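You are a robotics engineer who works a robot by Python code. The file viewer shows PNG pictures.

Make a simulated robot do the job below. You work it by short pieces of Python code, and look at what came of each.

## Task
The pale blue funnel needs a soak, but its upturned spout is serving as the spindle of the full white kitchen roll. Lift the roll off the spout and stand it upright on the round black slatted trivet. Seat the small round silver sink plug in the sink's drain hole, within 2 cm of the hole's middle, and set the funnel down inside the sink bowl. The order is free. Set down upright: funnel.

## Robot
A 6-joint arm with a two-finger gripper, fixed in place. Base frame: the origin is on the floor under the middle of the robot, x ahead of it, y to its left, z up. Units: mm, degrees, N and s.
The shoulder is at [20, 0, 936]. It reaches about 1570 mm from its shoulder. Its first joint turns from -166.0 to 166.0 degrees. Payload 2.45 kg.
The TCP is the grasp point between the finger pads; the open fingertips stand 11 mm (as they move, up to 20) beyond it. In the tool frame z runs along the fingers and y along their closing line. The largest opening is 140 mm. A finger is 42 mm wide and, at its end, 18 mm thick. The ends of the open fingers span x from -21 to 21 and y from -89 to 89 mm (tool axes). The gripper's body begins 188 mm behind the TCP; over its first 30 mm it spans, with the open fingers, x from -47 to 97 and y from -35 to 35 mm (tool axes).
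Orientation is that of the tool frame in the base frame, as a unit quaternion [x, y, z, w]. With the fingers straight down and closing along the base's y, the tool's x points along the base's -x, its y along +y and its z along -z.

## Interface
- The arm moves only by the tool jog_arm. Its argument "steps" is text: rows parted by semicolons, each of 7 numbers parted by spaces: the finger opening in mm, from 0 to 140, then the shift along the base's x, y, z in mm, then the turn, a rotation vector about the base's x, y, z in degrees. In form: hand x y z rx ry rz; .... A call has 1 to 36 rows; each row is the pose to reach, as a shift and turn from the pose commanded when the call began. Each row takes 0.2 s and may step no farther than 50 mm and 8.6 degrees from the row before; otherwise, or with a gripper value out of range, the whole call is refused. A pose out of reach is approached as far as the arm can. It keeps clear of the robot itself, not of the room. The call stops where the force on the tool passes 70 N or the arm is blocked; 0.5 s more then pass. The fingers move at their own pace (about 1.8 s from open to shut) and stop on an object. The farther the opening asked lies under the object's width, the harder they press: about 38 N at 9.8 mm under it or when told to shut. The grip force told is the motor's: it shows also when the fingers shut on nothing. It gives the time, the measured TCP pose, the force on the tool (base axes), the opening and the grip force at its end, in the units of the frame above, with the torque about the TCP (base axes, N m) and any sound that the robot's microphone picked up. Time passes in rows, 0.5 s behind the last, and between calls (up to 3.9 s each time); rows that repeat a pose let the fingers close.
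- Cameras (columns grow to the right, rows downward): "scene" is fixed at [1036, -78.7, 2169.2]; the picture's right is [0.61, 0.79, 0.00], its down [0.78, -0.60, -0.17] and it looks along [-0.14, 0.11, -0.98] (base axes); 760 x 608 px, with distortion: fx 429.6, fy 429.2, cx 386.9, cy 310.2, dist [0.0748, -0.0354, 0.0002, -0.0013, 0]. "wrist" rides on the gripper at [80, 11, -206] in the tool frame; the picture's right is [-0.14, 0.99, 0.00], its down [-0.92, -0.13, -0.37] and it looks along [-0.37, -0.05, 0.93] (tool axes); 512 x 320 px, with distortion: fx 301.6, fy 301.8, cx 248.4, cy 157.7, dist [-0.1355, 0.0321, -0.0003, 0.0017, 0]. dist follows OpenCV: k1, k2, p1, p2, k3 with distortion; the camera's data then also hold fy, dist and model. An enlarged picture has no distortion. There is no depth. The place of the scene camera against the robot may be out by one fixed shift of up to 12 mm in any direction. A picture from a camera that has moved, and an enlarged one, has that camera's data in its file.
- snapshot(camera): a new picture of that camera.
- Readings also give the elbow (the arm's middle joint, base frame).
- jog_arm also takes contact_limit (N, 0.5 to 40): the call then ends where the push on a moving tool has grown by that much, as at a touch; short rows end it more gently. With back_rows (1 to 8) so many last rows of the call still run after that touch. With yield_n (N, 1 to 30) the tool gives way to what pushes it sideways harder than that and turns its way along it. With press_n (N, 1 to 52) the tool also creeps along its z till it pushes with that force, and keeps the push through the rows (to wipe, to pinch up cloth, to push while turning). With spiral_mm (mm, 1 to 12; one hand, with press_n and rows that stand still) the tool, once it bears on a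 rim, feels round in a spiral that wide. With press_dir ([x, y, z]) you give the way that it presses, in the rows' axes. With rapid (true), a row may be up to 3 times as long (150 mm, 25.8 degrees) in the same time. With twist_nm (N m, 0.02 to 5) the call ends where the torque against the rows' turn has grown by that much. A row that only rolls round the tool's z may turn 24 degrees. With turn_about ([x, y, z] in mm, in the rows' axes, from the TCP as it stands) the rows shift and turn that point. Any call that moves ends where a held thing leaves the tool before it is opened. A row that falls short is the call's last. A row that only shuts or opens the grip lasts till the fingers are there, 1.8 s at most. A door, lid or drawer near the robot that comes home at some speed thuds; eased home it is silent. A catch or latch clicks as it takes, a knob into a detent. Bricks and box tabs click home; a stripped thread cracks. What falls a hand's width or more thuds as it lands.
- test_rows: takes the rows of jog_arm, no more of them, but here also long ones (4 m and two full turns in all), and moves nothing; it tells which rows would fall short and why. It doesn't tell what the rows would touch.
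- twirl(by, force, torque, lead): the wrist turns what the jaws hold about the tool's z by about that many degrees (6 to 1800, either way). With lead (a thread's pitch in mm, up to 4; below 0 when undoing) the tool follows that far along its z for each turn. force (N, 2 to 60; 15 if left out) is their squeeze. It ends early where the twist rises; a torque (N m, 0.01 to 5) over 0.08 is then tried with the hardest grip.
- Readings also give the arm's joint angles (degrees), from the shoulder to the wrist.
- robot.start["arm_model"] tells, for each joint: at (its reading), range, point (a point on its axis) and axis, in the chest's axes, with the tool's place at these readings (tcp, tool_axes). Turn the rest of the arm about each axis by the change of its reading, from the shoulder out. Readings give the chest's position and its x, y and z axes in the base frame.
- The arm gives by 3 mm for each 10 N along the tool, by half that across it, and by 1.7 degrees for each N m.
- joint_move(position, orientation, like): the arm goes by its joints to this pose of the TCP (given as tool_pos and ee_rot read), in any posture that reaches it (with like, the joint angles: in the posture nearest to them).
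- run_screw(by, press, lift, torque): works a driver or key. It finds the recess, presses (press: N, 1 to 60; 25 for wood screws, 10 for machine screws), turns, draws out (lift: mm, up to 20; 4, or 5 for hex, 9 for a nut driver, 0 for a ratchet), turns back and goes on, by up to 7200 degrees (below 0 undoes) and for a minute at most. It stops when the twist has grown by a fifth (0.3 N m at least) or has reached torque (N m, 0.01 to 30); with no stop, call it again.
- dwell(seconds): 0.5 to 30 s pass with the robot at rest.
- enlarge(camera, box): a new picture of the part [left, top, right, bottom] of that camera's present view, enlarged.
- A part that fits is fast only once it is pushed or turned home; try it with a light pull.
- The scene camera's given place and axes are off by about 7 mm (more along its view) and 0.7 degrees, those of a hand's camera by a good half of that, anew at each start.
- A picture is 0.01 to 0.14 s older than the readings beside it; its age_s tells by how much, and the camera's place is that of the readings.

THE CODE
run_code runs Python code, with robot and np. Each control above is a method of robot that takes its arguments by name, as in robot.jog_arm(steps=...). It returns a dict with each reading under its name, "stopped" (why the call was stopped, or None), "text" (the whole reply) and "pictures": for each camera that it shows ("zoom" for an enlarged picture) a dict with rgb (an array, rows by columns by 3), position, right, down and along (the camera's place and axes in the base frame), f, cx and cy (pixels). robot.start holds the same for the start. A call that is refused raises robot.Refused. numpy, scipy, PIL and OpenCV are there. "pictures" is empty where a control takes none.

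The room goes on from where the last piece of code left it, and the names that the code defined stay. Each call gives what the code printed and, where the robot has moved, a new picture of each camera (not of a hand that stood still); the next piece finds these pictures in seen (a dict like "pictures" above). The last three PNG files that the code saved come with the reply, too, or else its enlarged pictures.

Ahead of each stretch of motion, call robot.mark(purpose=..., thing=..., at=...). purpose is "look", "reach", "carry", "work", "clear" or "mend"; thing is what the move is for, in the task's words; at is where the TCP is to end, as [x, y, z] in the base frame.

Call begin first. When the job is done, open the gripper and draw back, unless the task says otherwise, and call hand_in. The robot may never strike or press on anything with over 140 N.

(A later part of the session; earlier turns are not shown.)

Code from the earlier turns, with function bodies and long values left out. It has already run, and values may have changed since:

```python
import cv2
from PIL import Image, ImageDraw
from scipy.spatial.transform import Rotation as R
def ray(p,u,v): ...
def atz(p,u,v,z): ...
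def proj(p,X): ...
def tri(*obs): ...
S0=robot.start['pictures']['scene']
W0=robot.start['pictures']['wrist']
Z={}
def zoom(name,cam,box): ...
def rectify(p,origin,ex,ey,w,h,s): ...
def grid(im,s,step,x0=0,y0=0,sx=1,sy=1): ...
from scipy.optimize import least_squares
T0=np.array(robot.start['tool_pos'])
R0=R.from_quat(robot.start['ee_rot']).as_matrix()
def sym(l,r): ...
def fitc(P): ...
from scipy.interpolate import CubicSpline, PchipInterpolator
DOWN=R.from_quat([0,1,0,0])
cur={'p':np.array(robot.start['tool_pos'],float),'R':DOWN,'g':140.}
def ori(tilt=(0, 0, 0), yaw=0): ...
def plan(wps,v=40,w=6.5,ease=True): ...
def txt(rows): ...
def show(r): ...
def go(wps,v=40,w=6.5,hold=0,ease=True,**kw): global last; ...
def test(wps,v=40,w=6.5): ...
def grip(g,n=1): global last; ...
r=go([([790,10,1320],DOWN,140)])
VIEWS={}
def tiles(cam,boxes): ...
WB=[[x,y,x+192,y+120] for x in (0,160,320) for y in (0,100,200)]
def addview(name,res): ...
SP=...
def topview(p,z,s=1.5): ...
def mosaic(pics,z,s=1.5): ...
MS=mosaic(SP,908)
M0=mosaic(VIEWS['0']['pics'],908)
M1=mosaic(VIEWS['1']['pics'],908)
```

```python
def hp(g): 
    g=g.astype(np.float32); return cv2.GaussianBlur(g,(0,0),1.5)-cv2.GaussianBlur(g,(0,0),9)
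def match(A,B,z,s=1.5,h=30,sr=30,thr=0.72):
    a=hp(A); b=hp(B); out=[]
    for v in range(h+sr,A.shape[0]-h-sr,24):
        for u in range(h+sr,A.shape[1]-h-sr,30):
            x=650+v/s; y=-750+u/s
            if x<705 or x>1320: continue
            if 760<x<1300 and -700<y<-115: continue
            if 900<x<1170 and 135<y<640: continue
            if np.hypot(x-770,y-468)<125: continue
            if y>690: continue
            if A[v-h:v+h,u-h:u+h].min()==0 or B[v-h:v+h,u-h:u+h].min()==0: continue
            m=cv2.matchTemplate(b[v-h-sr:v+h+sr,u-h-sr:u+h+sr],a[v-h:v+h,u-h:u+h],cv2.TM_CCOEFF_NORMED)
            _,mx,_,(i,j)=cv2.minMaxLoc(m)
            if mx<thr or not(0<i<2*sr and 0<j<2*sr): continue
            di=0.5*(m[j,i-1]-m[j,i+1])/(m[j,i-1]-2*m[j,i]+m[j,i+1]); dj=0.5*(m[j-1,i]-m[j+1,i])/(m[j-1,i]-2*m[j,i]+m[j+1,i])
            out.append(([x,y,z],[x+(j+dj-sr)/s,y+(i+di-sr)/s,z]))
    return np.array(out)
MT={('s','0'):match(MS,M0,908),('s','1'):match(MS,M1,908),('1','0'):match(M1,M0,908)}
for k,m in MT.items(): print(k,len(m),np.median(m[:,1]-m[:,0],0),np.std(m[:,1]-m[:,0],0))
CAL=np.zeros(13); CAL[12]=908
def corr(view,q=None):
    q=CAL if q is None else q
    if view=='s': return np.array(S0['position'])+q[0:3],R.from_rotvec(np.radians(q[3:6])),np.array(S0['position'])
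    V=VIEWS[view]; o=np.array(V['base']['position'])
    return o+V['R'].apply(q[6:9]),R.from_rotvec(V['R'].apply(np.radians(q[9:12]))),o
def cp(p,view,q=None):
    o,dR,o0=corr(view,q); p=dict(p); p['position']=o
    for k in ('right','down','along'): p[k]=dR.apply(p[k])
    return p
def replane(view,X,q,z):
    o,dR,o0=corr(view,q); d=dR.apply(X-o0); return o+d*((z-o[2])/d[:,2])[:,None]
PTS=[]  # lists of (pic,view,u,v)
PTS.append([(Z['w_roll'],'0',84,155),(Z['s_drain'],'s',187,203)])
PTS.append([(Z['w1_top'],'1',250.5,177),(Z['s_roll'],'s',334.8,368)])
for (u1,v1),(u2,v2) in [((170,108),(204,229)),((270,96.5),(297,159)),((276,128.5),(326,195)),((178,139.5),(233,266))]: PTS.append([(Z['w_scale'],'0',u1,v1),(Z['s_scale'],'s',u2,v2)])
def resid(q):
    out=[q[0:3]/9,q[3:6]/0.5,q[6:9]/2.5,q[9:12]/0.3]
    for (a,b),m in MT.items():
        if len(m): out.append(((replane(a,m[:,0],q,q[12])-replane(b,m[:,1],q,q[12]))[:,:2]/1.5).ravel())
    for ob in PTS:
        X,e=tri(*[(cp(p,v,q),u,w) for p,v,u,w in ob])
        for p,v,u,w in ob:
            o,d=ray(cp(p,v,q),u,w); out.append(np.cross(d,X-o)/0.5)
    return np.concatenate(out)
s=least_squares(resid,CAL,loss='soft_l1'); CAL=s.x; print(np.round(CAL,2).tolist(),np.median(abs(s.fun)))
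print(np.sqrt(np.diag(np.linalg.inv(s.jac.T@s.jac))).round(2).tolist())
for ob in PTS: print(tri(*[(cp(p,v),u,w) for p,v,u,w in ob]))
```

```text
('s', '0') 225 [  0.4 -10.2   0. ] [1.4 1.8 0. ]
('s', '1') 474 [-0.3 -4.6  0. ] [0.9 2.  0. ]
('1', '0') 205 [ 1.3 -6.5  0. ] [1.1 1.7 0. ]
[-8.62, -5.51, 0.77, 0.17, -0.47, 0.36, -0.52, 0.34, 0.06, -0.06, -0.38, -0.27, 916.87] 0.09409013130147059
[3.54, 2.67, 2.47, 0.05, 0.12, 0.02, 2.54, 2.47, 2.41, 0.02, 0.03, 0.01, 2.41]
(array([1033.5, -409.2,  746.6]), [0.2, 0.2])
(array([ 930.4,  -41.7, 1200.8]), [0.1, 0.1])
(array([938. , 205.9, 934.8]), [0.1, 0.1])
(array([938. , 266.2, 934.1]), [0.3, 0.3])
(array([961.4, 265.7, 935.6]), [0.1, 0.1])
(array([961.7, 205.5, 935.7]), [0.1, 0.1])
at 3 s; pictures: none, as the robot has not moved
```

```python
def circ(c,n,r,N=720):
    n=np.array(n,float); n/=np.linalg.norm(n); a=np.cross(n,[0,1,0]); a/=np.linalg.norm(a); b=np.cross(n,a)
    t=np.linspace(0,2*np.pi,N); return np.array(c)+r*(np.cos(t)[:,None]*a+np.sin(t)[:,None]*b)
def cres(p,pts,c,n,r):
    n=np.array(n,float); n/=np.linalg.norm(n); out=[]
    for u,v in pts:
        o,d=ray(p,u,v); X=o+d*((c-o)@n)/(d@n); out.append(np.linalg.norm(X-c)-r)
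    return np.array(out)
def sres(p,pts,c,n,r):
    n=np.array(n,float); n/=np.linalg.norm(n); out=[]
    for u,v in pts:
        o,d=ray(p,u,v); k=np.cross(d,n); out.append(abs((o-c)@k)/np.linalg.norm(k)-r)
    return np.array(out)
pt=cp(Z['w1_top'],'1'); pb=cp(Z['w1_bot'],'1'); ps=cp(Z['s_roll'],'s')
def f(q):
    c=q[:3]; n=np.array([q[3],q[4],1]); n/=np.linalg.norm(n); r=q[5]; L=q[6]
    return np.r_[cres(pt,[(81,170),(240,43),(418,172),(255,295),(130,255),(370,259)],c,n,r),
      cres(pt,[(186.5,177),(314.5,178),(248,130),(252,224.5)],c,n,q[7]),
      cres(ps,[(179.5,368),(488,368),(333,213),(333,524.5)],c,n,r),
      cres(ps,[(277,369),(394,369),(335,309),(335,429)],c,n,q[7]),
      sres(pt,[(123,0),(95,105),(406,0),(415,130)],c,n,r), sres(pb,[(83,318),(117,195),(410,318),(403,215)],c,n,r),
      cres(pb,[(252,103),(170,125),(340,127),(385,170)],c-n*L,n,r)]
s=least_squares(f,[930,-41,1200,.15,0,55,230,21]); print(s.x.round(3).tolist(),s.fun)
RC=s.x[:3]; RN=np.array([s.x[3],s.x[4],1]); RN/=np.linalg.norm(RN); RR=s.x[5]; RL=s.x[6]
print('bottom',RC-RN*RL,'tilt',np.degrees(np.arccos(RN[2])))
for z in (917,920): print('funnel',z,fitc([atz(pb,u,v,z)[:2] for u,v in ((125,165),(150,107),(200,65),(255,51),(320,63),(375,105),(403,165),(405,200))]))
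a=cp(Z['w_triv'],'0'); b=cp(Z['s_triv'],'s')
def f(q): return np.r_[cres(a,[(115,175),(245,46),(391,160),(252,291),(150,255),(360,240)],q[:3],[0,0,1],q[3]),cres(b,[(174,280),(352,115),(549,300),(370,471)],q[:3],[0,0,1],q[3])]
s=least_squares(f,[770,466,930,90]); print('trivet',s.x,s.fun); TRIV=s.x
a=cp(Z['w_f1'],'0'); b=cp(Z['w_f2'],'0')
for l,rr,x in (((272,147),(170,127),17.5),((313,283),(167,273),-17.5),((277,111),(170,92),17.5)):
    o=[]
    for p,uv in ((a,l),(b,rr)):
        oo,d=ray(p,*uv); oo=R0.T@(oo-T0); d=R0.T@d; o.append(oo+d*(x-oo[0])/d[0])
    print(o)
```

```text
[930.659, -41.883, 1201.212, 0.16, -0.02, 55.596, 233.053, 21.149] [-0.   0.4 -0.2  0.4  0.4 -0.6 -0.1  0.  -0.1 -0.  -0.3 -0.4  0.2 -0.1
 -0.6  0.2  0.2  0.3  0.1 -0.4  0.1 -0.2 -0.   0.2 -0.   0.3 -0.3  0.4
 -0.1  0.3]
bottom [893.7 -37.3 971.1] tilt 9.186002008813178
funnel 917 (array([891.8, -37.1]), np.float64(58.45185719479003))
funnel 920 (array([890.9, -36.8]), np.float64(58.16417017208908))
trivet [770.5 463.6 931.3  90.3] [-0.7  0.4 -0.1  0.5  0.5 -0.8 -0.3  0.3  0.1  0.2]
[array([ 17.5, -66.4, -26.8]), array([ 17.5,  66.1, -23.9])]
[array([-17.5, -67.2, -24.2]), array([-17.5,  65.4, -22.5])]
[array([ 17.5, -74.1,  -0.6]), array([17.5, 74. ,  2. ])]
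at 3 s; pictures: none, as the robot has not moved
```

```python
def plan(wps,v=40,w=6.5,ease=True):
    P=[cur['p']]+[np.array(x[0],float) for x in wps]
    Rs=[cur['R']]; G=[cur['g']]; V=[]
    for x in wps:
        Rs.append(x[1] if len(x)>1 and x[1] is not None else Rs[-1]); G.append(x[2] if len(x)>2 and x[2] is not None else G[-1]); V.append(x[3] if len(x)>3 else v)
    V=np.array(V,float)
    Q=np.array([np.r_[g,p-cur['p'],np.degrees((r*cur['R'].inv()).as_rotvec())] for p,r,g in zip(P,Rs,G)])
    seg=np.maximum(np.maximum(np.linalg.norm(np.diff(Q[:,1:4],axis=0),axis=1)/V,np.linalg.norm(np.diff(Q[:,4:],axis=0),axis=1)/w),1e-3)
    t=np.r_[0,np.cumsum(seg)]; f=PchipInterpolator(t,Q)
    tt=np.linspace(0,t[-1],3000); q=f(tt); vv=V[np.clip(np.searchsorted(t,tt[1:])-1,0,len(V)-1)]
    ds=np.maximum(np.maximum(np.linalg.norm(np.diff(q[:,1:4],axis=0),axis=1)/vv,np.linalg.norm(np.diff(q[:,4:],axis=0),axis=1)/w),1e-9)
    s=np.r_[0,np.cumsum(ds)]; n=max(1,int(np.ceil(s[-1]+(1.6 if ease else 0))))
    wt=np.ones(n)
    if ease and n>=4: wt[[0,-1]]=0.4; wt[[1,-2]]=0.8
    ss=np.cumsum(wt)/wt.sum()*s[-1]
    return f(np.interp(ss,s,tt)),(P[-1],Rs[-1],G[-1])
ax=np.cross([0,0,1],RN); TIL=np.degrees(np.arcsin(np.linalg.norm(ax)))*ax/np.linalg.norm(ax); print(TIL)
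Rg=ori(TIL); DEP=42; G=RC-RN*DEP
wps=[(RC+RN*75+[-8,3,0],Rg,140,35),(RC+RN*25,Rg,140,22),(G,Rg,140,16)]
rows,_=plan(wps); print(rows[:,1:4]+cur['p']); test(wps)
robot.mark(purpose='reach',thing='kitchen roll',at=G.round().tolist())
r=go(wps)
```

```text
[ 1.1  9.1 -0. ]
[[ 803.     5.6 1319.4]
 [ 829.    -3.1 1317.3]
 [ 861.2  -13.9 1312.4]
 [ 892.9  -24.7 1304.6]
 [ 922.7  -35.1 1291.3]
 [ 934.6  -41.  1267.2]
 [ 934.6  -42.  1245.6]
 [ 934.6  -42.4 1224.5]
 [ 934.   -42.4 1208.8]
 [ 932.2  -42.3 1193.2]
 [ 929.2  -42.  1177.8]
 [ 926.   -41.5 1165.7]
 [ 924.   -41.  1159.8]]
13 every row is in reach
{'stopped': None, 'time': 6.4, 'tool_pos': [925.4, -39.5, 1157.9], 'ee_rot': [0.0, 0.997, 0.012, -0.078], 'force': [0.1, 0.2, 1.0], 'ft_torque': [-0.01, -0.01, 0.0], 'opening': 140.1, 'grasp_force': 0.0, 'joint angles': [2.9, 31.4, 0.0, 67.0, 0.8, 90.6, -2.9], 'elbow': [425.3, -19.6, 1508.0]}
  > joints allow a turn about the tool's z of: [170.0, -170.0]
at 6 s; pictures: scene, wrist
```

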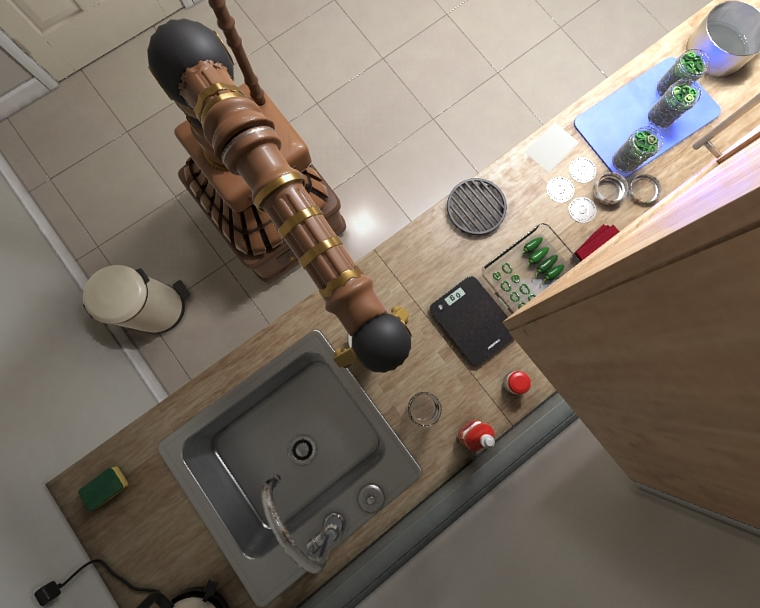

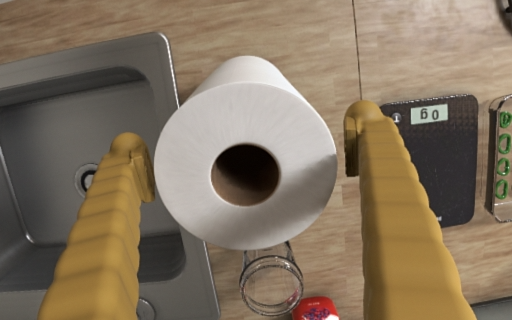

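```python
addview('2',r)
p=cp(zoom('w2_top','wrist',[140,70,350,260]),'2')
def overlay(p,curves,name,scale=2):
    im=Image.fromarray(p['rgb']).resize((p['rgb'].shape[1]*scale,p['rgb'].shape[0]*scale),Image.BICUBIC); d=ImageDraw.Draw(im)
    for c in curves:
        uv=(proj(p,c)+0.5)*scale-0.5
        for a in uv[::max(1,len(uv)//90)]: d.ellipse([a[0]-1,a[1]-1,a[0]+1,a[1]+1],fill=(255,0,0))
    im.save(name)
overlay(p,[circ(RC,RN,RR),circ(RC,RN,21.1),circ(RC-RN*RL,RN,RR)],'o.png')
V=VIEWS['2']; print(V['R'].inv().apply(RC-V['tcp']),V['R'].inv().apply(RN))
```

```text
[  1.5  -1.3 -43.6] [-0.  0. -1.]
at 6 s; pictures: o.png
```

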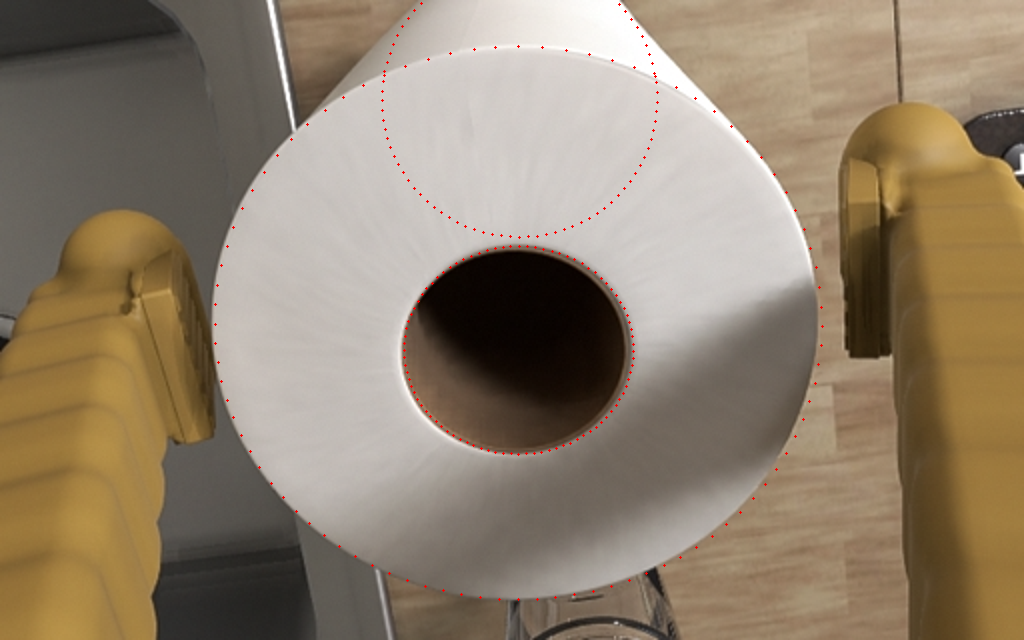

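```python
r=grip(109)
```

```text
{'stopped': None, 'time': 7.5, 'tool_pos': [925.0, -41.4, 1159.7], 'ee_rot': [0.0, 0.997, 0.012, -0.078], 'force': [0.2, 0.0, 5.7], 'ft_torque': [-0.04, -0.02, 0.02], 'opening': 111.1, 'grasp_force': 7.7, 'joint angles': [2.9, 31.5, 0.0, 66.8, 0.9, 90.8, -2.9], 'elbow': [425.3, -19.6, 1508.0]}
  > mean force: [0.28, -0.06, 1.89]
  > joints allow a turn about the tool's z of: [170.0, -170.0]
at 8 s; pictures: scene, wrist
```

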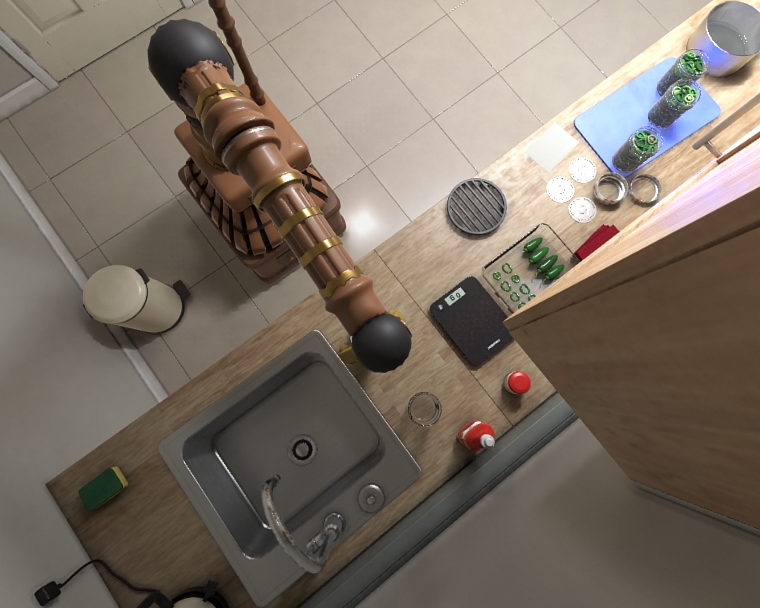

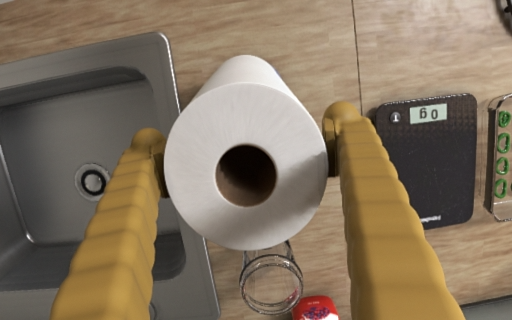

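```python
addview('2b',r)
p=cp(zoom('w2_top','wrist',[140,70,350,260]),'2b')
overlay(p,[circ(RC,RN,RR),circ(RC,RN,21.1)],'o.png')
```

```text
at 8 s; pictures: o.png
```

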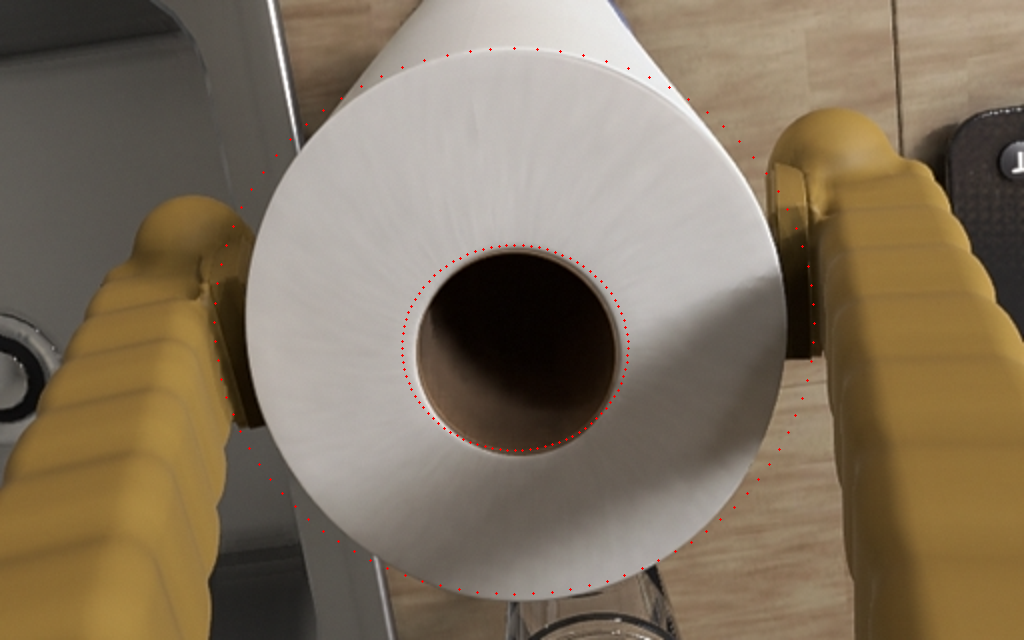

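```python
LB=RL-DEP
def rollpose(B,fr):
    Rr=ori(TIL*fr); return np.array(B,float)-Rr.apply([0,0,LB]),Rr
wps=[rollpose([893.2,-37.3,985],0.65)+(109,14),rollpose([892,-37,1010],0.0)+(109,18),rollpose([892,-37,1085],0)+(109,25)]
rows,_=plan(wps); print(np.c_[rows[:,1:4]+cur['p'],rows[:,4:]])
robot.mark(purpose='carry',thing='kitchen roll',at=wps[-1][0].round().tolist())
r=go(wps)
```

```text
[[ 920.9  -40.7 1164.2   -0.1   -0.9    0. ]
 [ 914.4  -39.9 1173.    -0.3   -2.8    0. ]
 [ 902.5  -38.4 1184.9   -0.8   -6.2    0. ]
 [ 892.2  -37.  1198.7   -1.1   -9.     0. ]
 [ 892.   -37.  1222.2   -1.1   -9.1    0. ]
 [ 892.   -37.  1246.7   -1.1   -9.1    0. ]
 [ 892.   -37.  1266.3   -1.1   -9.1    0. ]
 [ 892.   -37.  1276.1   -1.1   -9.1    0. ]]
{'stopped': None, 'time': 9.5, 'tool_pos': [893.6, -37.0, 1274.6], 'ee_rot': [-0.001, 1.0, 0.0, -0.001], 'force': [0.5, 0.1, -1.1], 'ft_torque': [-0.01, 0.04, -0.02], 'opening': 111.7, 'grasp_force': 7.4, 'joint angles': [2.4, 23.4, 0.0, 67.9, 0.0, 88.6, -2.4], 'elbow': [341.5, -11.4, 1562.3]}
  > joints allow a turn about the tool's z of: [170.0, -170.0]
at 9 s; pictures: scene, wrist
```

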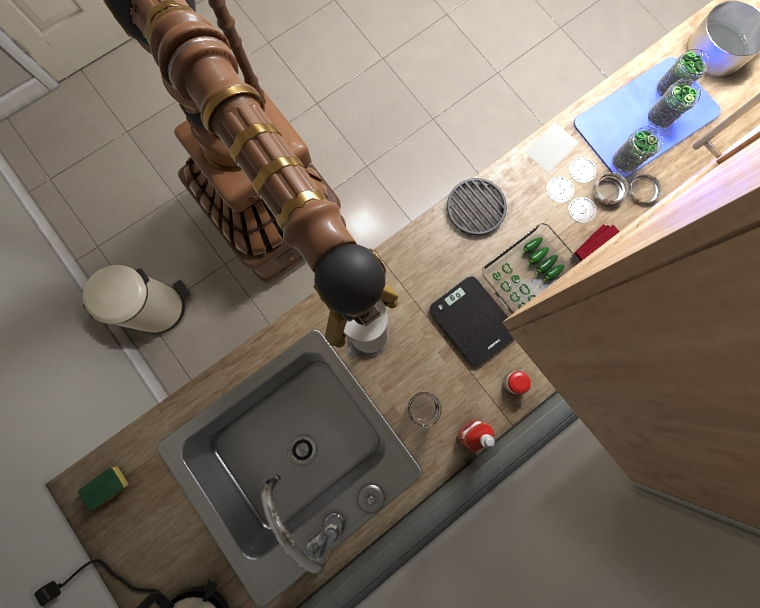

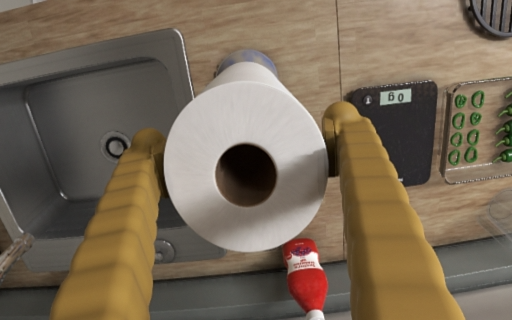

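```python
addview('3',r)
p=cp(zoom('w3_bot','wrist',[190,40,300,108]),'3')
V=VIEWS['3']; c=V['tcp']+V['R'].apply([1.5,0,-42]); n=-V['R'].apply([0,0,1])
overlay(p,[circ(c,n,RR),circ(c-n*RL,n,RR),circ([891.5,-37,918],[0,0,1],58.3)],'o.png')
p=cp(zoom('w3_top','wrist',[140,70,350,260]),'3'); overlay(p,[circ(c,n,RR),circ(c,n,21.1)],'o2.png')
Image.fromarray(zoom('s3','scene',[310,290,420,378])['rgb']).save('o3.png')
```

```text
at 9 s; pictures: o.png, o2.png, o3.png
```

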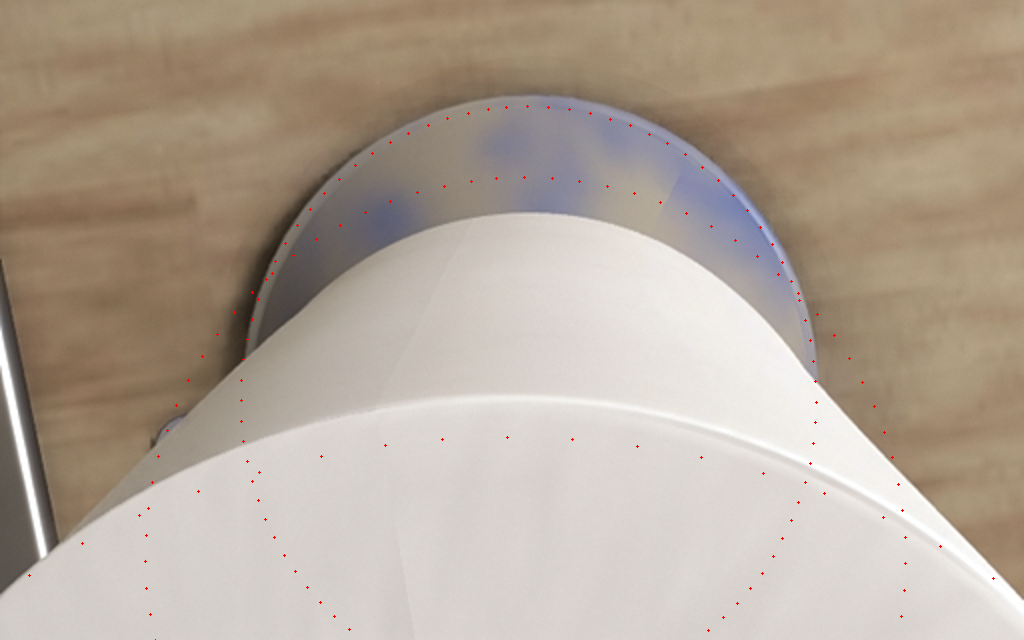

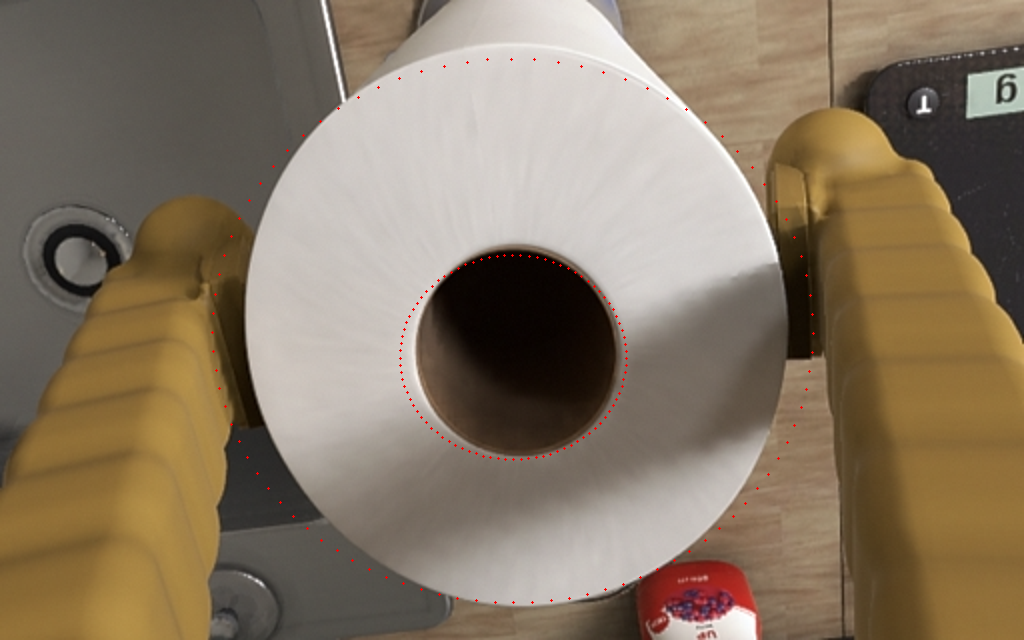

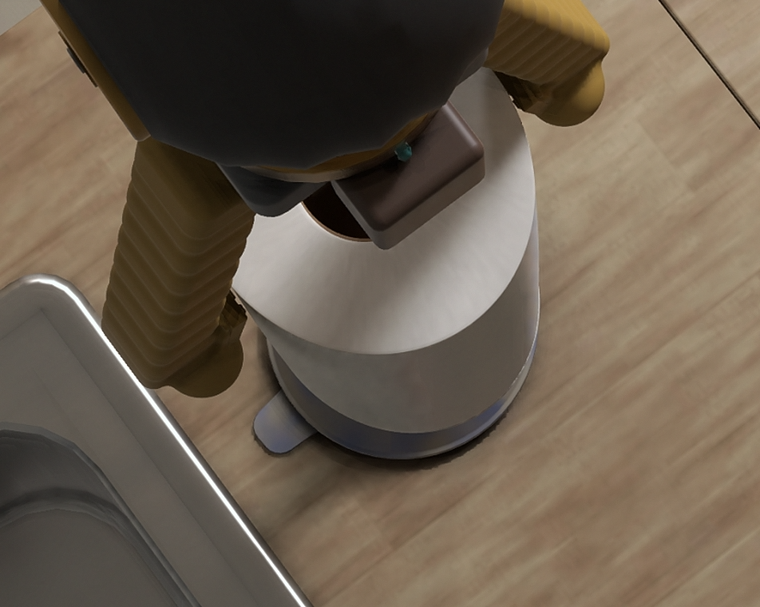

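```python
ps=cp(Z['s_roll'],'s')
ct_,rt_=fitc([(240,310),(275,319),(305,303),(320,270),(315,243)]); print(ct_,rt_)
cs_,rs_=fitc([(212,360),(245,390),(290,399),(340,376),(361,320),(345,270)]); print(cs_,rs_)
for z in (1000,1020,1040,1060,1080): print(z,atz(ps,230+ct_[0]/4,260+ct_[1]/4,z),rt_/4*(2169-z)/2717,atz(ps,230+cs_[0]/4,260+cs_[1]/4,z),rs_/4*(2169-z)/2717)
pb3=cp(Z['w3_bot'],'3'); pt3=cp(Z['w3_top'],'3'); s3=cp(Z['s3'],'s')
def f(q):
    c=q[:3]; n=np.array([q[3],q[4],1]); n/=np.linalg.norm(n)
    return np.r_[cres(pt3,[(260,21.5),(262,302)],c,n,RR),cres(pb3,[(262,198)],c,n,RR),cres(pb3,[(265,106)],c-n*RL,n,RR),cres(s3,[(480,415)],c-n*RL,n,RR)*.5,cres(s3,[(470,318)],c,n,RR)*.5,(c[1]+37),q[4]*100]
s=least_squares(f,[892,-37,1316,0,0]); print(s.x.round(3).tolist(),s.fun)
print(fitc([atz(s3,u,v,919)[:2] for u,v in ((270,368),(310,428),(400,459),(480,434),(525,380))]))
print(fitc([atz(pb3,u/2,v/2,919)[:2] for u,v in ((246,350),(300,220),(400,128),(530,95),(680,138),(780,245),(816,370))]))
```

```text
[268.3 266.6] 52.095719247184086
[281.7 319.5] 80.13947569100702
1000 [ 886.1  -35.1 1000. ] 5.6035973316119065 [ 891.6  -37.4 1000. ] 8.620081623370188
1020 [ 888.5  -36.  1020. ] 5.507727402927357 [ 893.9  -38.2 1020. ] 8.472603751285154
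1040 [ 890.9  -36.8 1040. ] 5.411857474242807 [ 896.2  -39.  1040. ] 8.325125879200122
1060 [ 893.3  -37.6 1060. ] 5.315987545558258 [ 898.6  -39.8 1060. ] 8.17764800711509
1080 [ 895.8  -38.5 1080. ] 5.220117616873709 [ 900.9  -40.6 1080. ] 8.030170135030056
[889.71, -36.977, 1318.319, -0.03, -0.0] [ 0.1  0.1 -0.   0.3  0.6 -0.   0.  -0. ]
(array([889.8, -37.8]), np.float64(58.46846392545992))
(array([889. , -36.1]), np.float64(57.74847082367481))
at 9 s; pictures: none, as the robot has not moved
```

```python
V=VIEWS['3']; nb=np.array([-0.03,0,1]); nb/=np.linalg.norm(nb)
Bt=V['R'].inv().apply(np.array([889.7,-37,1318.3])-nb*RL-V['tcp']); print(Bt)
Rp=ori([0,1.5,0]); PL=TRIV[:3]-Rp.apply(Bt); print(PL)
wps=[([868,70,1274],ori([0,.3,0]),109,36),([778,425,1185],Rp,109,40),(PL+[0,0,16],Rp,109,22)]
rows,_=plan(wps); print(np.c_[rows[:,1:4]+cur['p'],rows[:,4:]])
robot.mark(purpose='carry',thing='kitchen roll',at=PL.round().tolist())
r=go(wps)
```

```text
[ -3.5  -0.  189.2]
[ 772.   463.6 1120.6]
[[ 889.1  -23.8 1276.     0.     0.     0. ]
 [ 883.3    2.6 1275.7    0.     0.1    0. ]
 [ 875.9   35.6 1275.     0.     0.2    0. ]
 [ 868.3   68.6 1274.     0.     0.3    0. ]
 [ 859.5  104.9 1271.9    0.     0.4    0. ]
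 [ 850.3  141.1 1267.8    0.     0.5    0. ]
 [ 840.9  177.1 1262.4    0.     0.7    0. ]
 [ 831.5  212.8 1255.8    0.     0.8    0. ]
 [ 822.   248.4 1248.1    0.     1.     0. ]
 [ 812.6  283.7 1239.4    0.     1.1    0. ]
 [ 803.3  318.7 1229.5    0.     1.2    0. ]
 [ 794.4  353.4 1218.2    0.     1.3    0. ]
 [ 785.9  387.5 1204.9    0.     1.4    0. ]
 [ 778.8  420.3 1188.1    0.     1.5    0. ]
 [ 775.7  438.3 1173.9    0.     1.5    0. ]
 [ 773.5  451.5 1158.2    0.     1.5    0. ]
 [ 772.3  460.1 1144.1    0.     1.5    0. ]
 [ 772.   463.6 1136.6    0.     1.5    0. ]]
{'stopped': None, 'time': 13.5, 'tool_pos': [774.4, 462.8, 1134.5], 'ee_rot': [0.0, 1.0, 0.001, -0.012], 'force': [0.0, 1.2, -2.1], 'ft_torque': [0.02, 0.01, -0.01], 'opening': 111.7, 'grasp_force': 6.9, 'joint angles': [-31.3, 25.6, 0.0, 78.9, 0.8, 76.6, 31.1], 'elbow': [314.9, 179.1, 1547.2]}
  > joints allow a turn about the tool's z of: [140.0, -200.0]
at 13 s; pictures: scene, wrist
```

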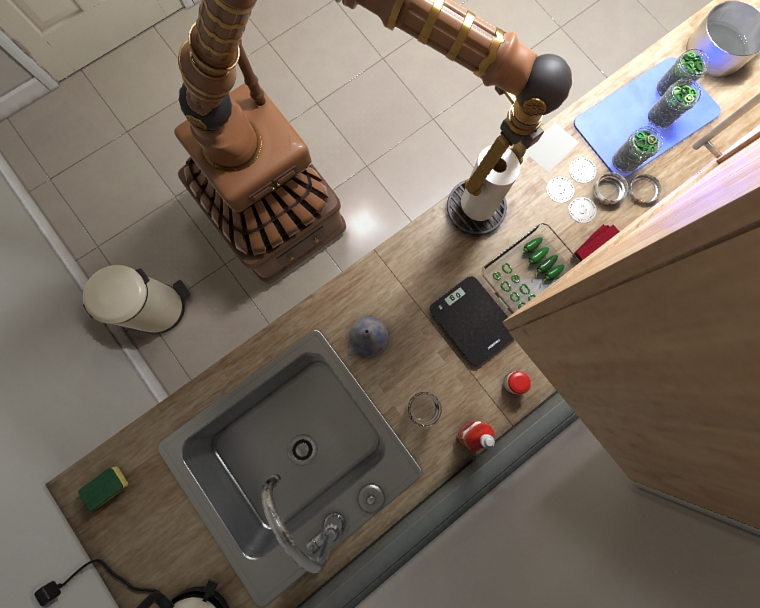

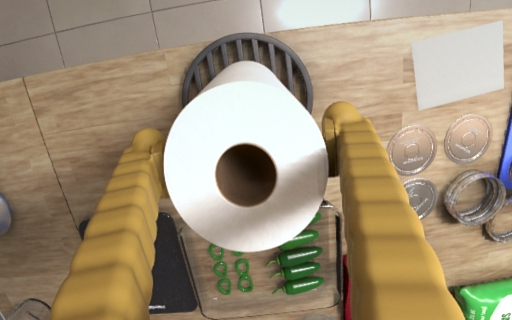

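```python
addview('4',r)
robot.mark(purpose='carry',thing='kitchen roll',at=PL.round().tolist())
r=go([(PL+[0,0,-5],Rp,109,4)],ease=False,contact_limit=3)
V=dict(tcp=np.array(r['tool_pos']),R=R.from_quat(r['ee_rot']))
p=cp(zoom('s4','scene',[430,125,560,245]),'s')
overlay(p,[circ(TRIV[:3],[0,0,1],TRIV[3]),circ(TRIV[:3],[0,0,1],RR),circ(TRIV[:3]+[0,0,RL],[0,0,1],RR)],'o.png',1)
```

```text
{'stopped': "stopped in row 6: the force on the tool changed by as much as was asked; the commanded pose now lies on the row's line, as far along as the tool got", 'time': 15.1, 'tool_pos': [774.3, 464.5, 1121.2], 'ee_rot': [0.0, 1.0, 0.001, -0.012], 'force': [-0.3, 0.9, -1.5], 'ft_torque': [-0.01, -0.02, 0.02], 'opening': 111.1, 'grasp_force': 7.1, 'joint angles': [-31.3, 25.9, 0.0, 79.9, 0.8, 75.3, 31.1], 'elbow': [320.2, 181.8, 1546.4]}
  > joints allow a turn about the tool's z of: [140.0, -200.0]
  > stopped in row 6: the force on the tool changed by as much as was asked; the commanded pose now lies on the row's line, as far along as the tool got
at 15 s; pictures: scene, wrist, o.png
```

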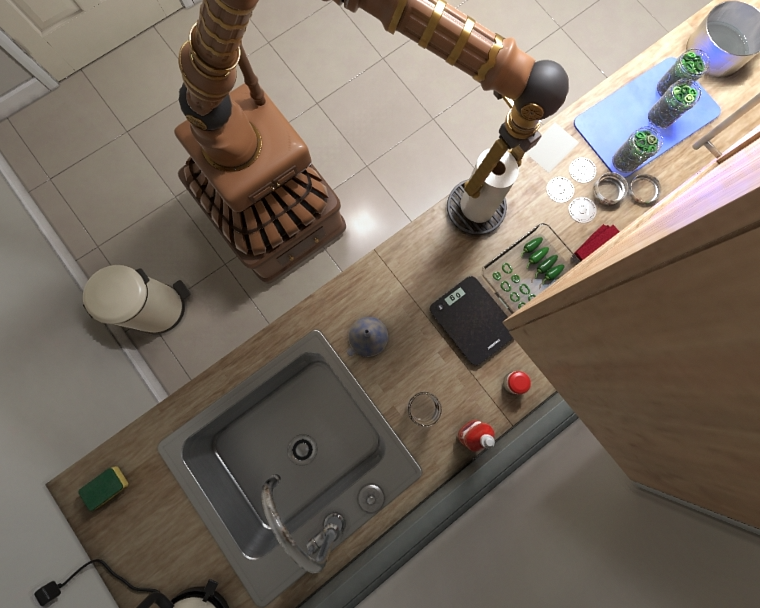

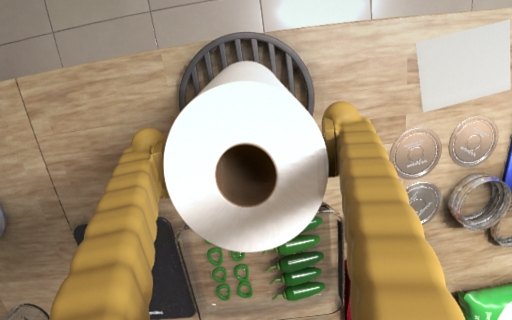

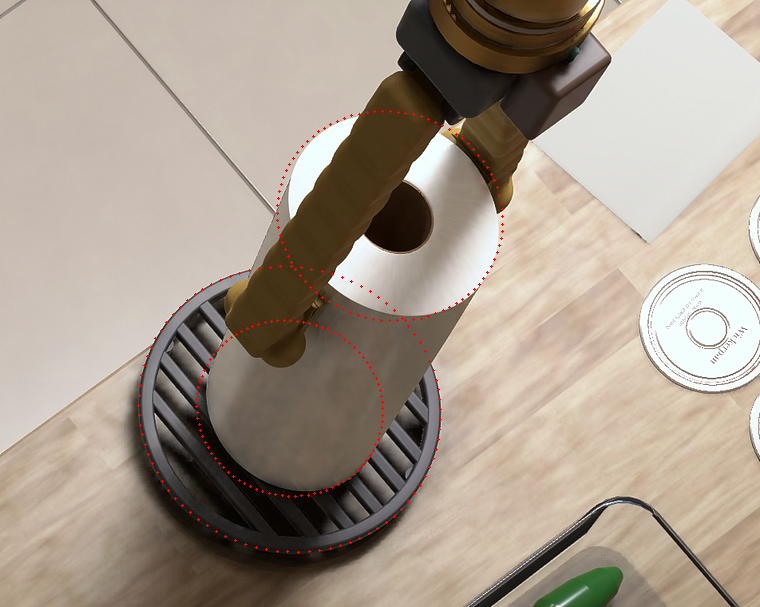

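```python
p0=cur['p'].copy(); 
zoom('s_fun','scene',[330,305,410,369])
Image.fromarray(Z['s_fun']['rgb']).save('fun.png')
robot.mark(purpose='clear',thing='kitchen roll',at=(p0+[0,0,85]).round().tolist())
rows=[[125,0,0,-1.5,0,0,0],[140,0,0,-2.5,0,0,0],[140,0,0,-2.5,0,0,0],[140,0,0,-2.5,0,0,0],[140,0,0,-2.5,0,0,0],[140,0,0,4,0,0,0],[140,0,0,20,0,0,0],[140,0,0,44,0,0,0],[140,0,0,68,0,0,0],[140,0,0,85,0,0,0]]
r=robot.jog_arm(steps=txt(rows)); show(r); cur.update(p=p0+[0,0,85],g=140)
```

```text
{'stopped': None, 'time': 18.1, 'tool_pos': [773.6, 463.2, 1208.2], 'ee_rot': [0.0, 1.0, 0.001, -0.012], 'force': [0.4, -0.2, 0.5], 'ft_torque': [0.02, 0.0, 0.03], 'opening': 140.1, 'grasp_force': 0.2, 'joint angles': [-31.3, 25.0, 0.0, 72.4, 0.8, 83.7, 31.2], 'elbow': [312.3, 173.9, 1550.6]}
  > joints allow a turn about the tool's z of: [140.0, -200.0]
at 18 s; pictures: scene, wrist, fun.png
```

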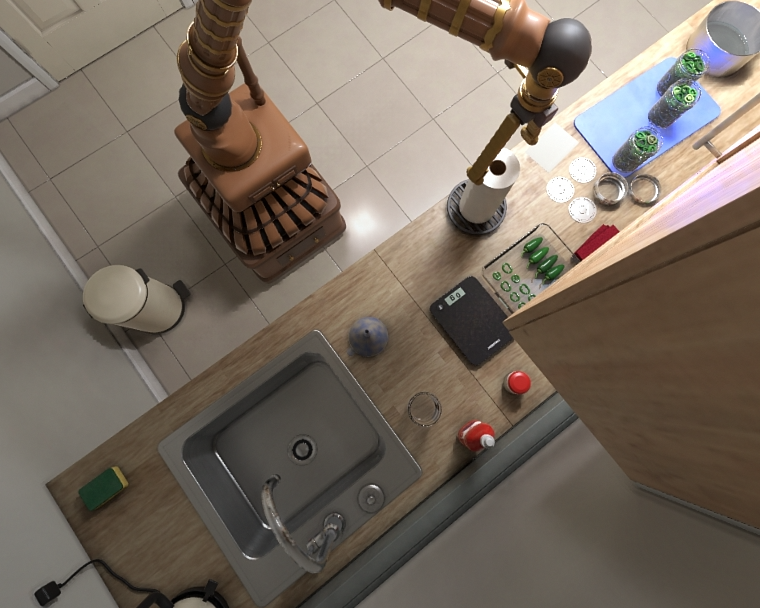

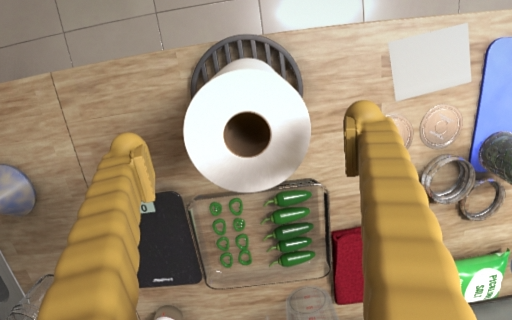

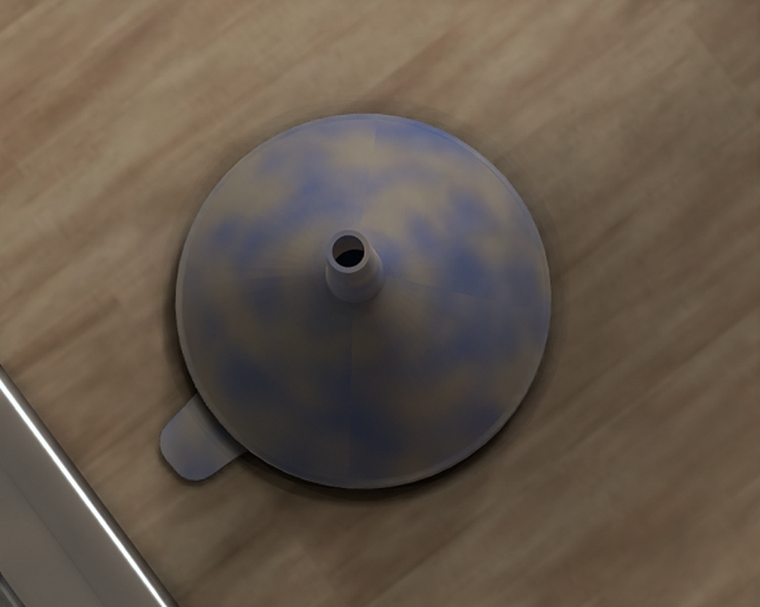

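```python
addview('5',r)
pf=cp(Z['s_fun'],'s')
c,rr=fitc([atz(pf,u,v,919)[:2] for u,v in ((176,300),(363,114),(551,300),(364,489),(230,168),(497,433))]); print(c,rr); FC=c
for nm,uv,rad in (('tip',(348.3,251),22),('neck',(354.5,274),29.5)):
    o,d=ray(pf,*uv); t=((c-o[:2])@d[:2])/(d[:2]@d[:2]); print(nm,o+t*d,rad*t/pf['f'])
Image.fromarray(zoom('w5_fun','wrist',[0,150,100,230])['rgb']).save('a.png')
p=cp(zoom('s_sink2','scene',[160,320,460,590]),'s')
im=rectify(p,[780,-680,750],[0,1,0],[1,0,0],560,500,1.5); grid(im,1.5,50,-680,780).save('b.png')
im=rectify(p,[780,-680,919],[0,1,0],[1,0,0],560,560,1.5); grid(im,1.5,50,-680,780).save('c.png')
```

```text
[890.4 -37.3] 58.01425586393235
tip [ 890.5  -37.1 1042.4] 6.1371912836047136
neck [890.4 -37.4 988. ] 8.62035501775179
at 18 s; pictures: a.png, b.png, c.png
```

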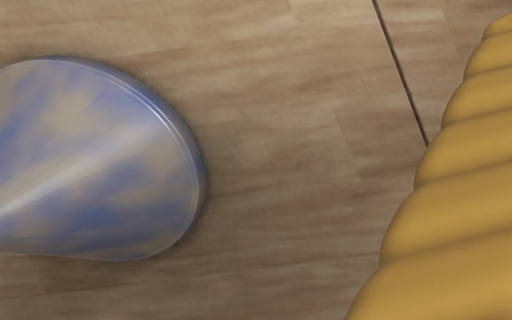

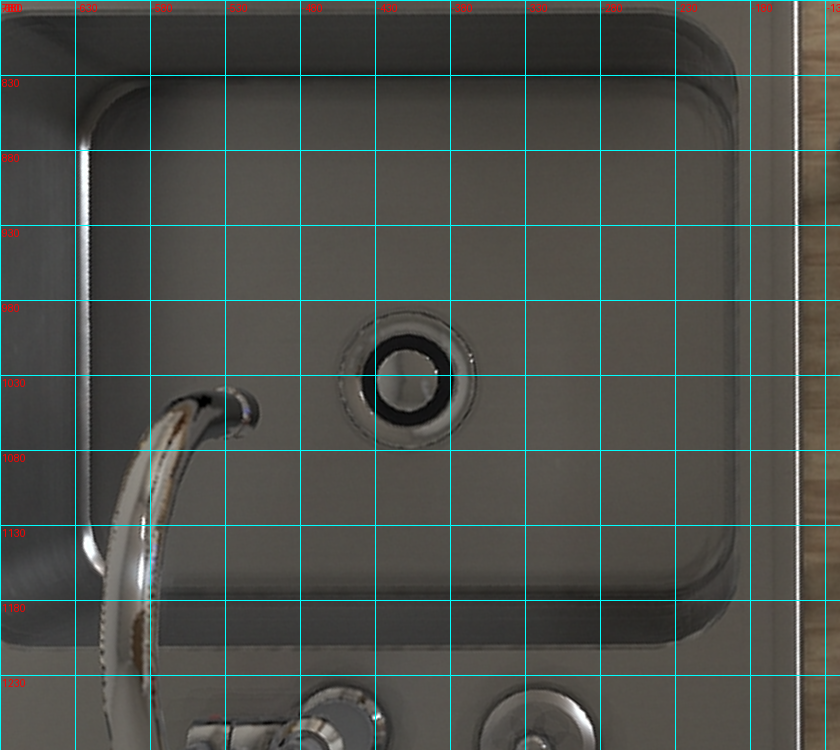

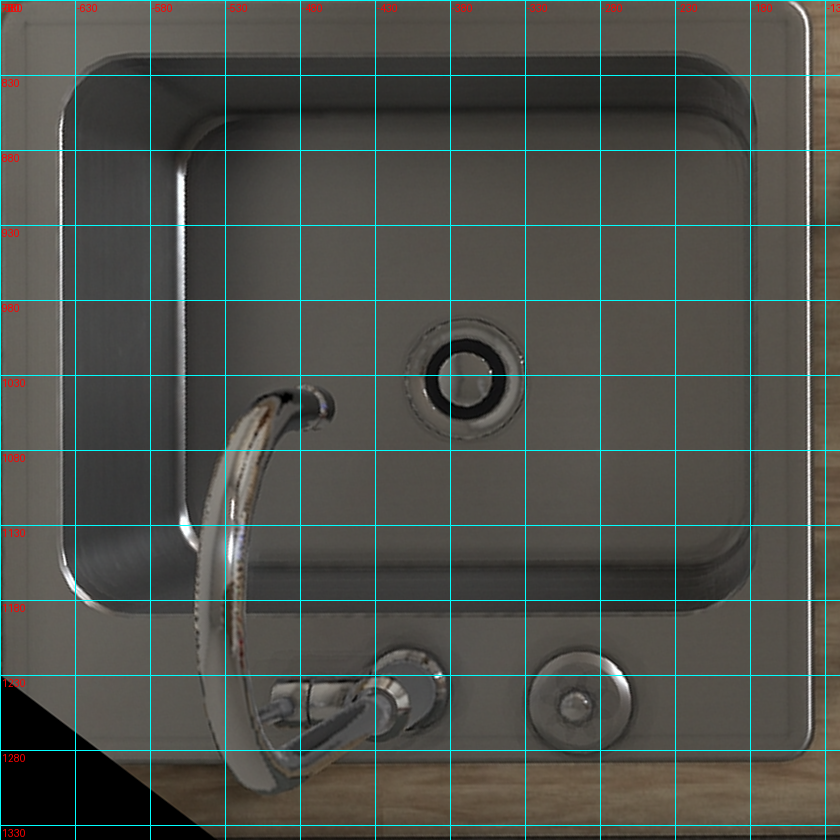

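```python
GF=np.array([890.4,-37.3,1019])
wps=[([808,315,1208],ori([0,1,0]),100,42),([880,5,1115],DOWN,50,42),(GF+[0,0,45],DOWN,46,28),(GF,DOWN,46,18)]
rows,_=plan(wps); print(np.c_[rows[:,0],rows[:,1:4]+cur['p']])
robot.mark(purpose='reach',thing='funnel',at=GF.round().tolist())
r=go(wps)
addview('6',r)
p=cp(zoom('w6','wrist',[160,80,330,200]),'6')
overlay(p,[circ([*FC,919],[0,0,1],58),circ([*FC,1042.4],[0,0,1],6.1),circ([*FC,988],[0,0,1],8.6)],'o.png')
```

```text
[[ 135.3  777.8  448.9 1206.7]
 [ 126.2  784.8  417.6 1207.4]
 [ 115.2  793.6  378.6 1207.9]
 [ 105.4  802.4  339.5 1208. ]
 [  97.   811.3  300.5 1207.7]
 [  89.5  820.2  261.6 1204.3]
 [  82.6  829.1  223.  1198. ]
 [  76.   837.9  184.9 1189.3]
 [  69.9  846.6  147.3 1178.7]
 [  64.1  855.2  110.3 1166.2]
 [  58.8  863.7   73.9 1151.7]
 [  54.   872.    38.5 1135. ]
 [  50.   880.     4.9 1115. ]
 [  48.   885.   -15.3 1098.4]
 [  46.4  889.2  -32.3 1078.3]
 [  46.   890.4  -37.3 1056.8]
 [  46.   890.4  -37.3 1039.6]
 [  46.   890.4  -37.3 1025.9]
 [  46.   890.4  -37.3 1019. ]]
{'stopped': None, 'time': 22.3, 'tool_pos': [891.0, -37.6, 1019.0], 'ee_rot': [-0.002, 1.0, -0.002, 0.001], 'force': [-0.4, -0.2, -0.5], 'ft_torque': [0.0, 0.03, -0.01], 'opening': 46.7, 'grasp_force': 0.2, 'joint angles': [2.4, 26.6, 0.0, 89.7, -0.2, 63.7, -2.5], 'elbow': [374.5, -16.4, 1542.1]}
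  > joints allow a turn about the tool's z of: [170.0, -170.0]
at 22 s; pictures: scene, wrist, o.png
```

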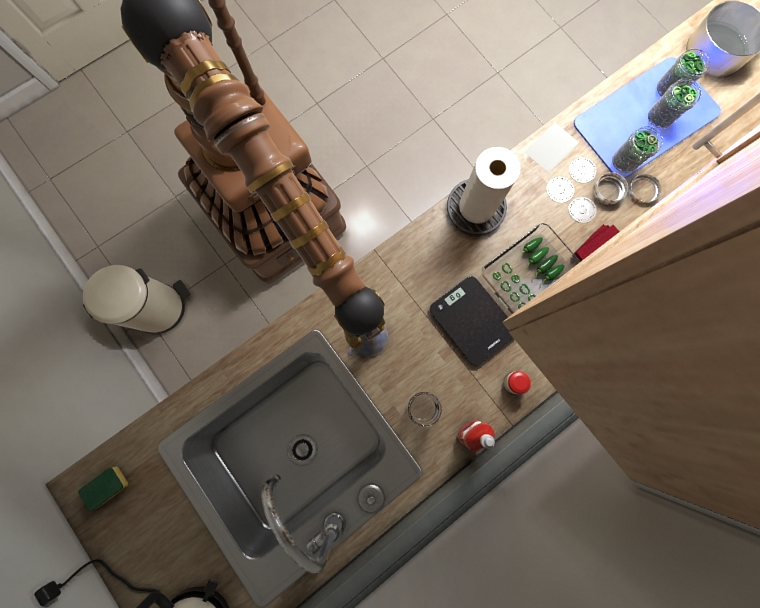

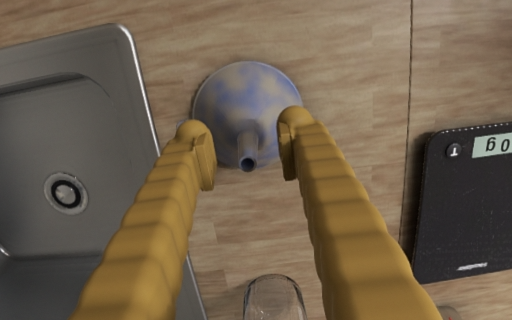

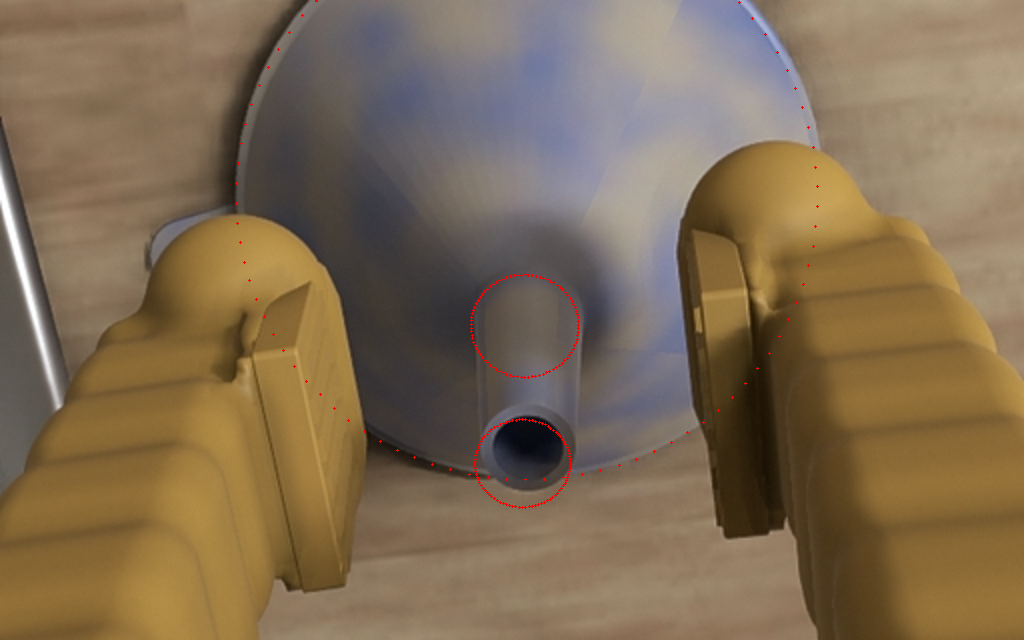

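```python
r=grip(8)
Image.fromarray(zoom('w6b','wrist',[160,50,330,200])['rgb']).save('a.png')
```

```text
{'stopped': None, 'time': 23.4, 'tool_pos': [891.1, -37.6, 1018.6], 'ee_rot': [-0.002, 1.0, -0.002, 0.001], 'force': [0.3, 0.4, 0.6], 'ft_torque': [-0.02, -0.02, -0.02], 'opening': 17.0, 'grasp_force': 26.9, 'joint angles': [2.4, 26.6, 0.0, 89.7, -0.2, 63.6, -2.5], 'elbow': [375.2, -13.8, 1542.4]}
  > mean force: [0.17, 0.06, -0.03]
  > joints allow a turn about the tool's z of: [170.0, -170.0]
at 23 s; pictures: scene, wrist, a.png
```

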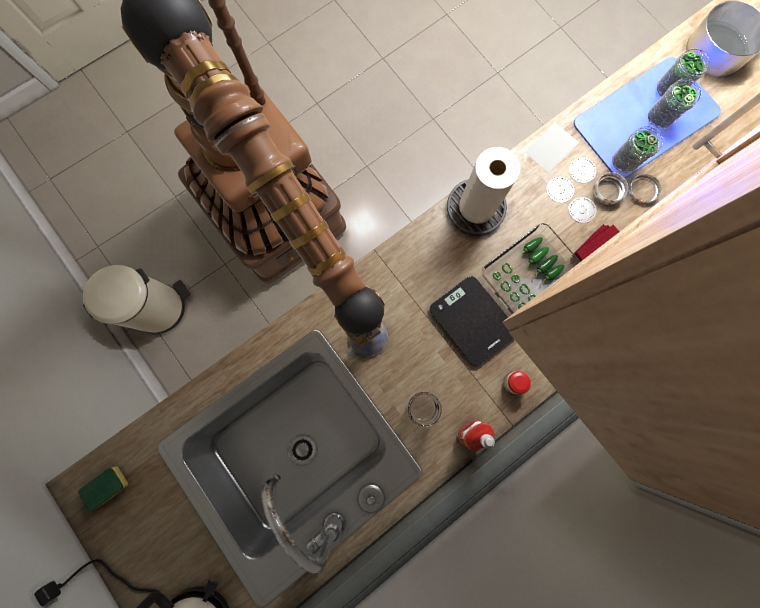

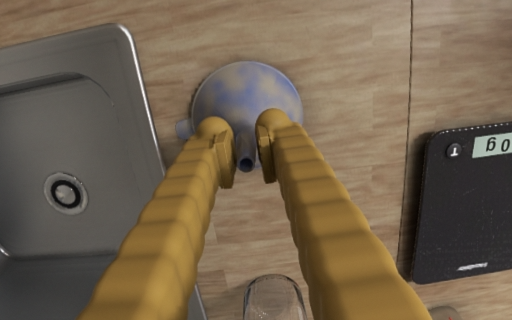

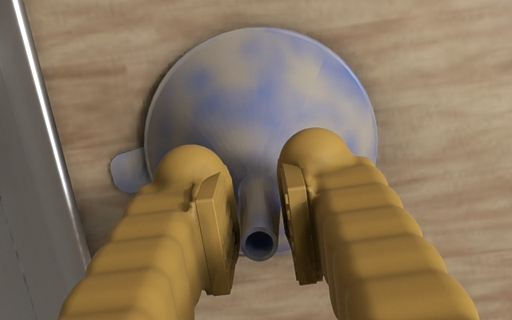

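```python
r=robot.snapshot(camera='wrist'); print(r['text'])
Image.fromarray(zoom('w6b','wrist',[200,105,300,195])['rgb']).save('a.png')
Image.fromarray(zoom('w6_dr','wrist',[26,165,106,220])['rgb']).save('b.png')
Image.fromarray(zoom('s_dr','scene',[272,425,332,473])['rgb']).save('c.png')
```

```text
taken
at 23 s; pictures: a.png, b.png, c.png
```

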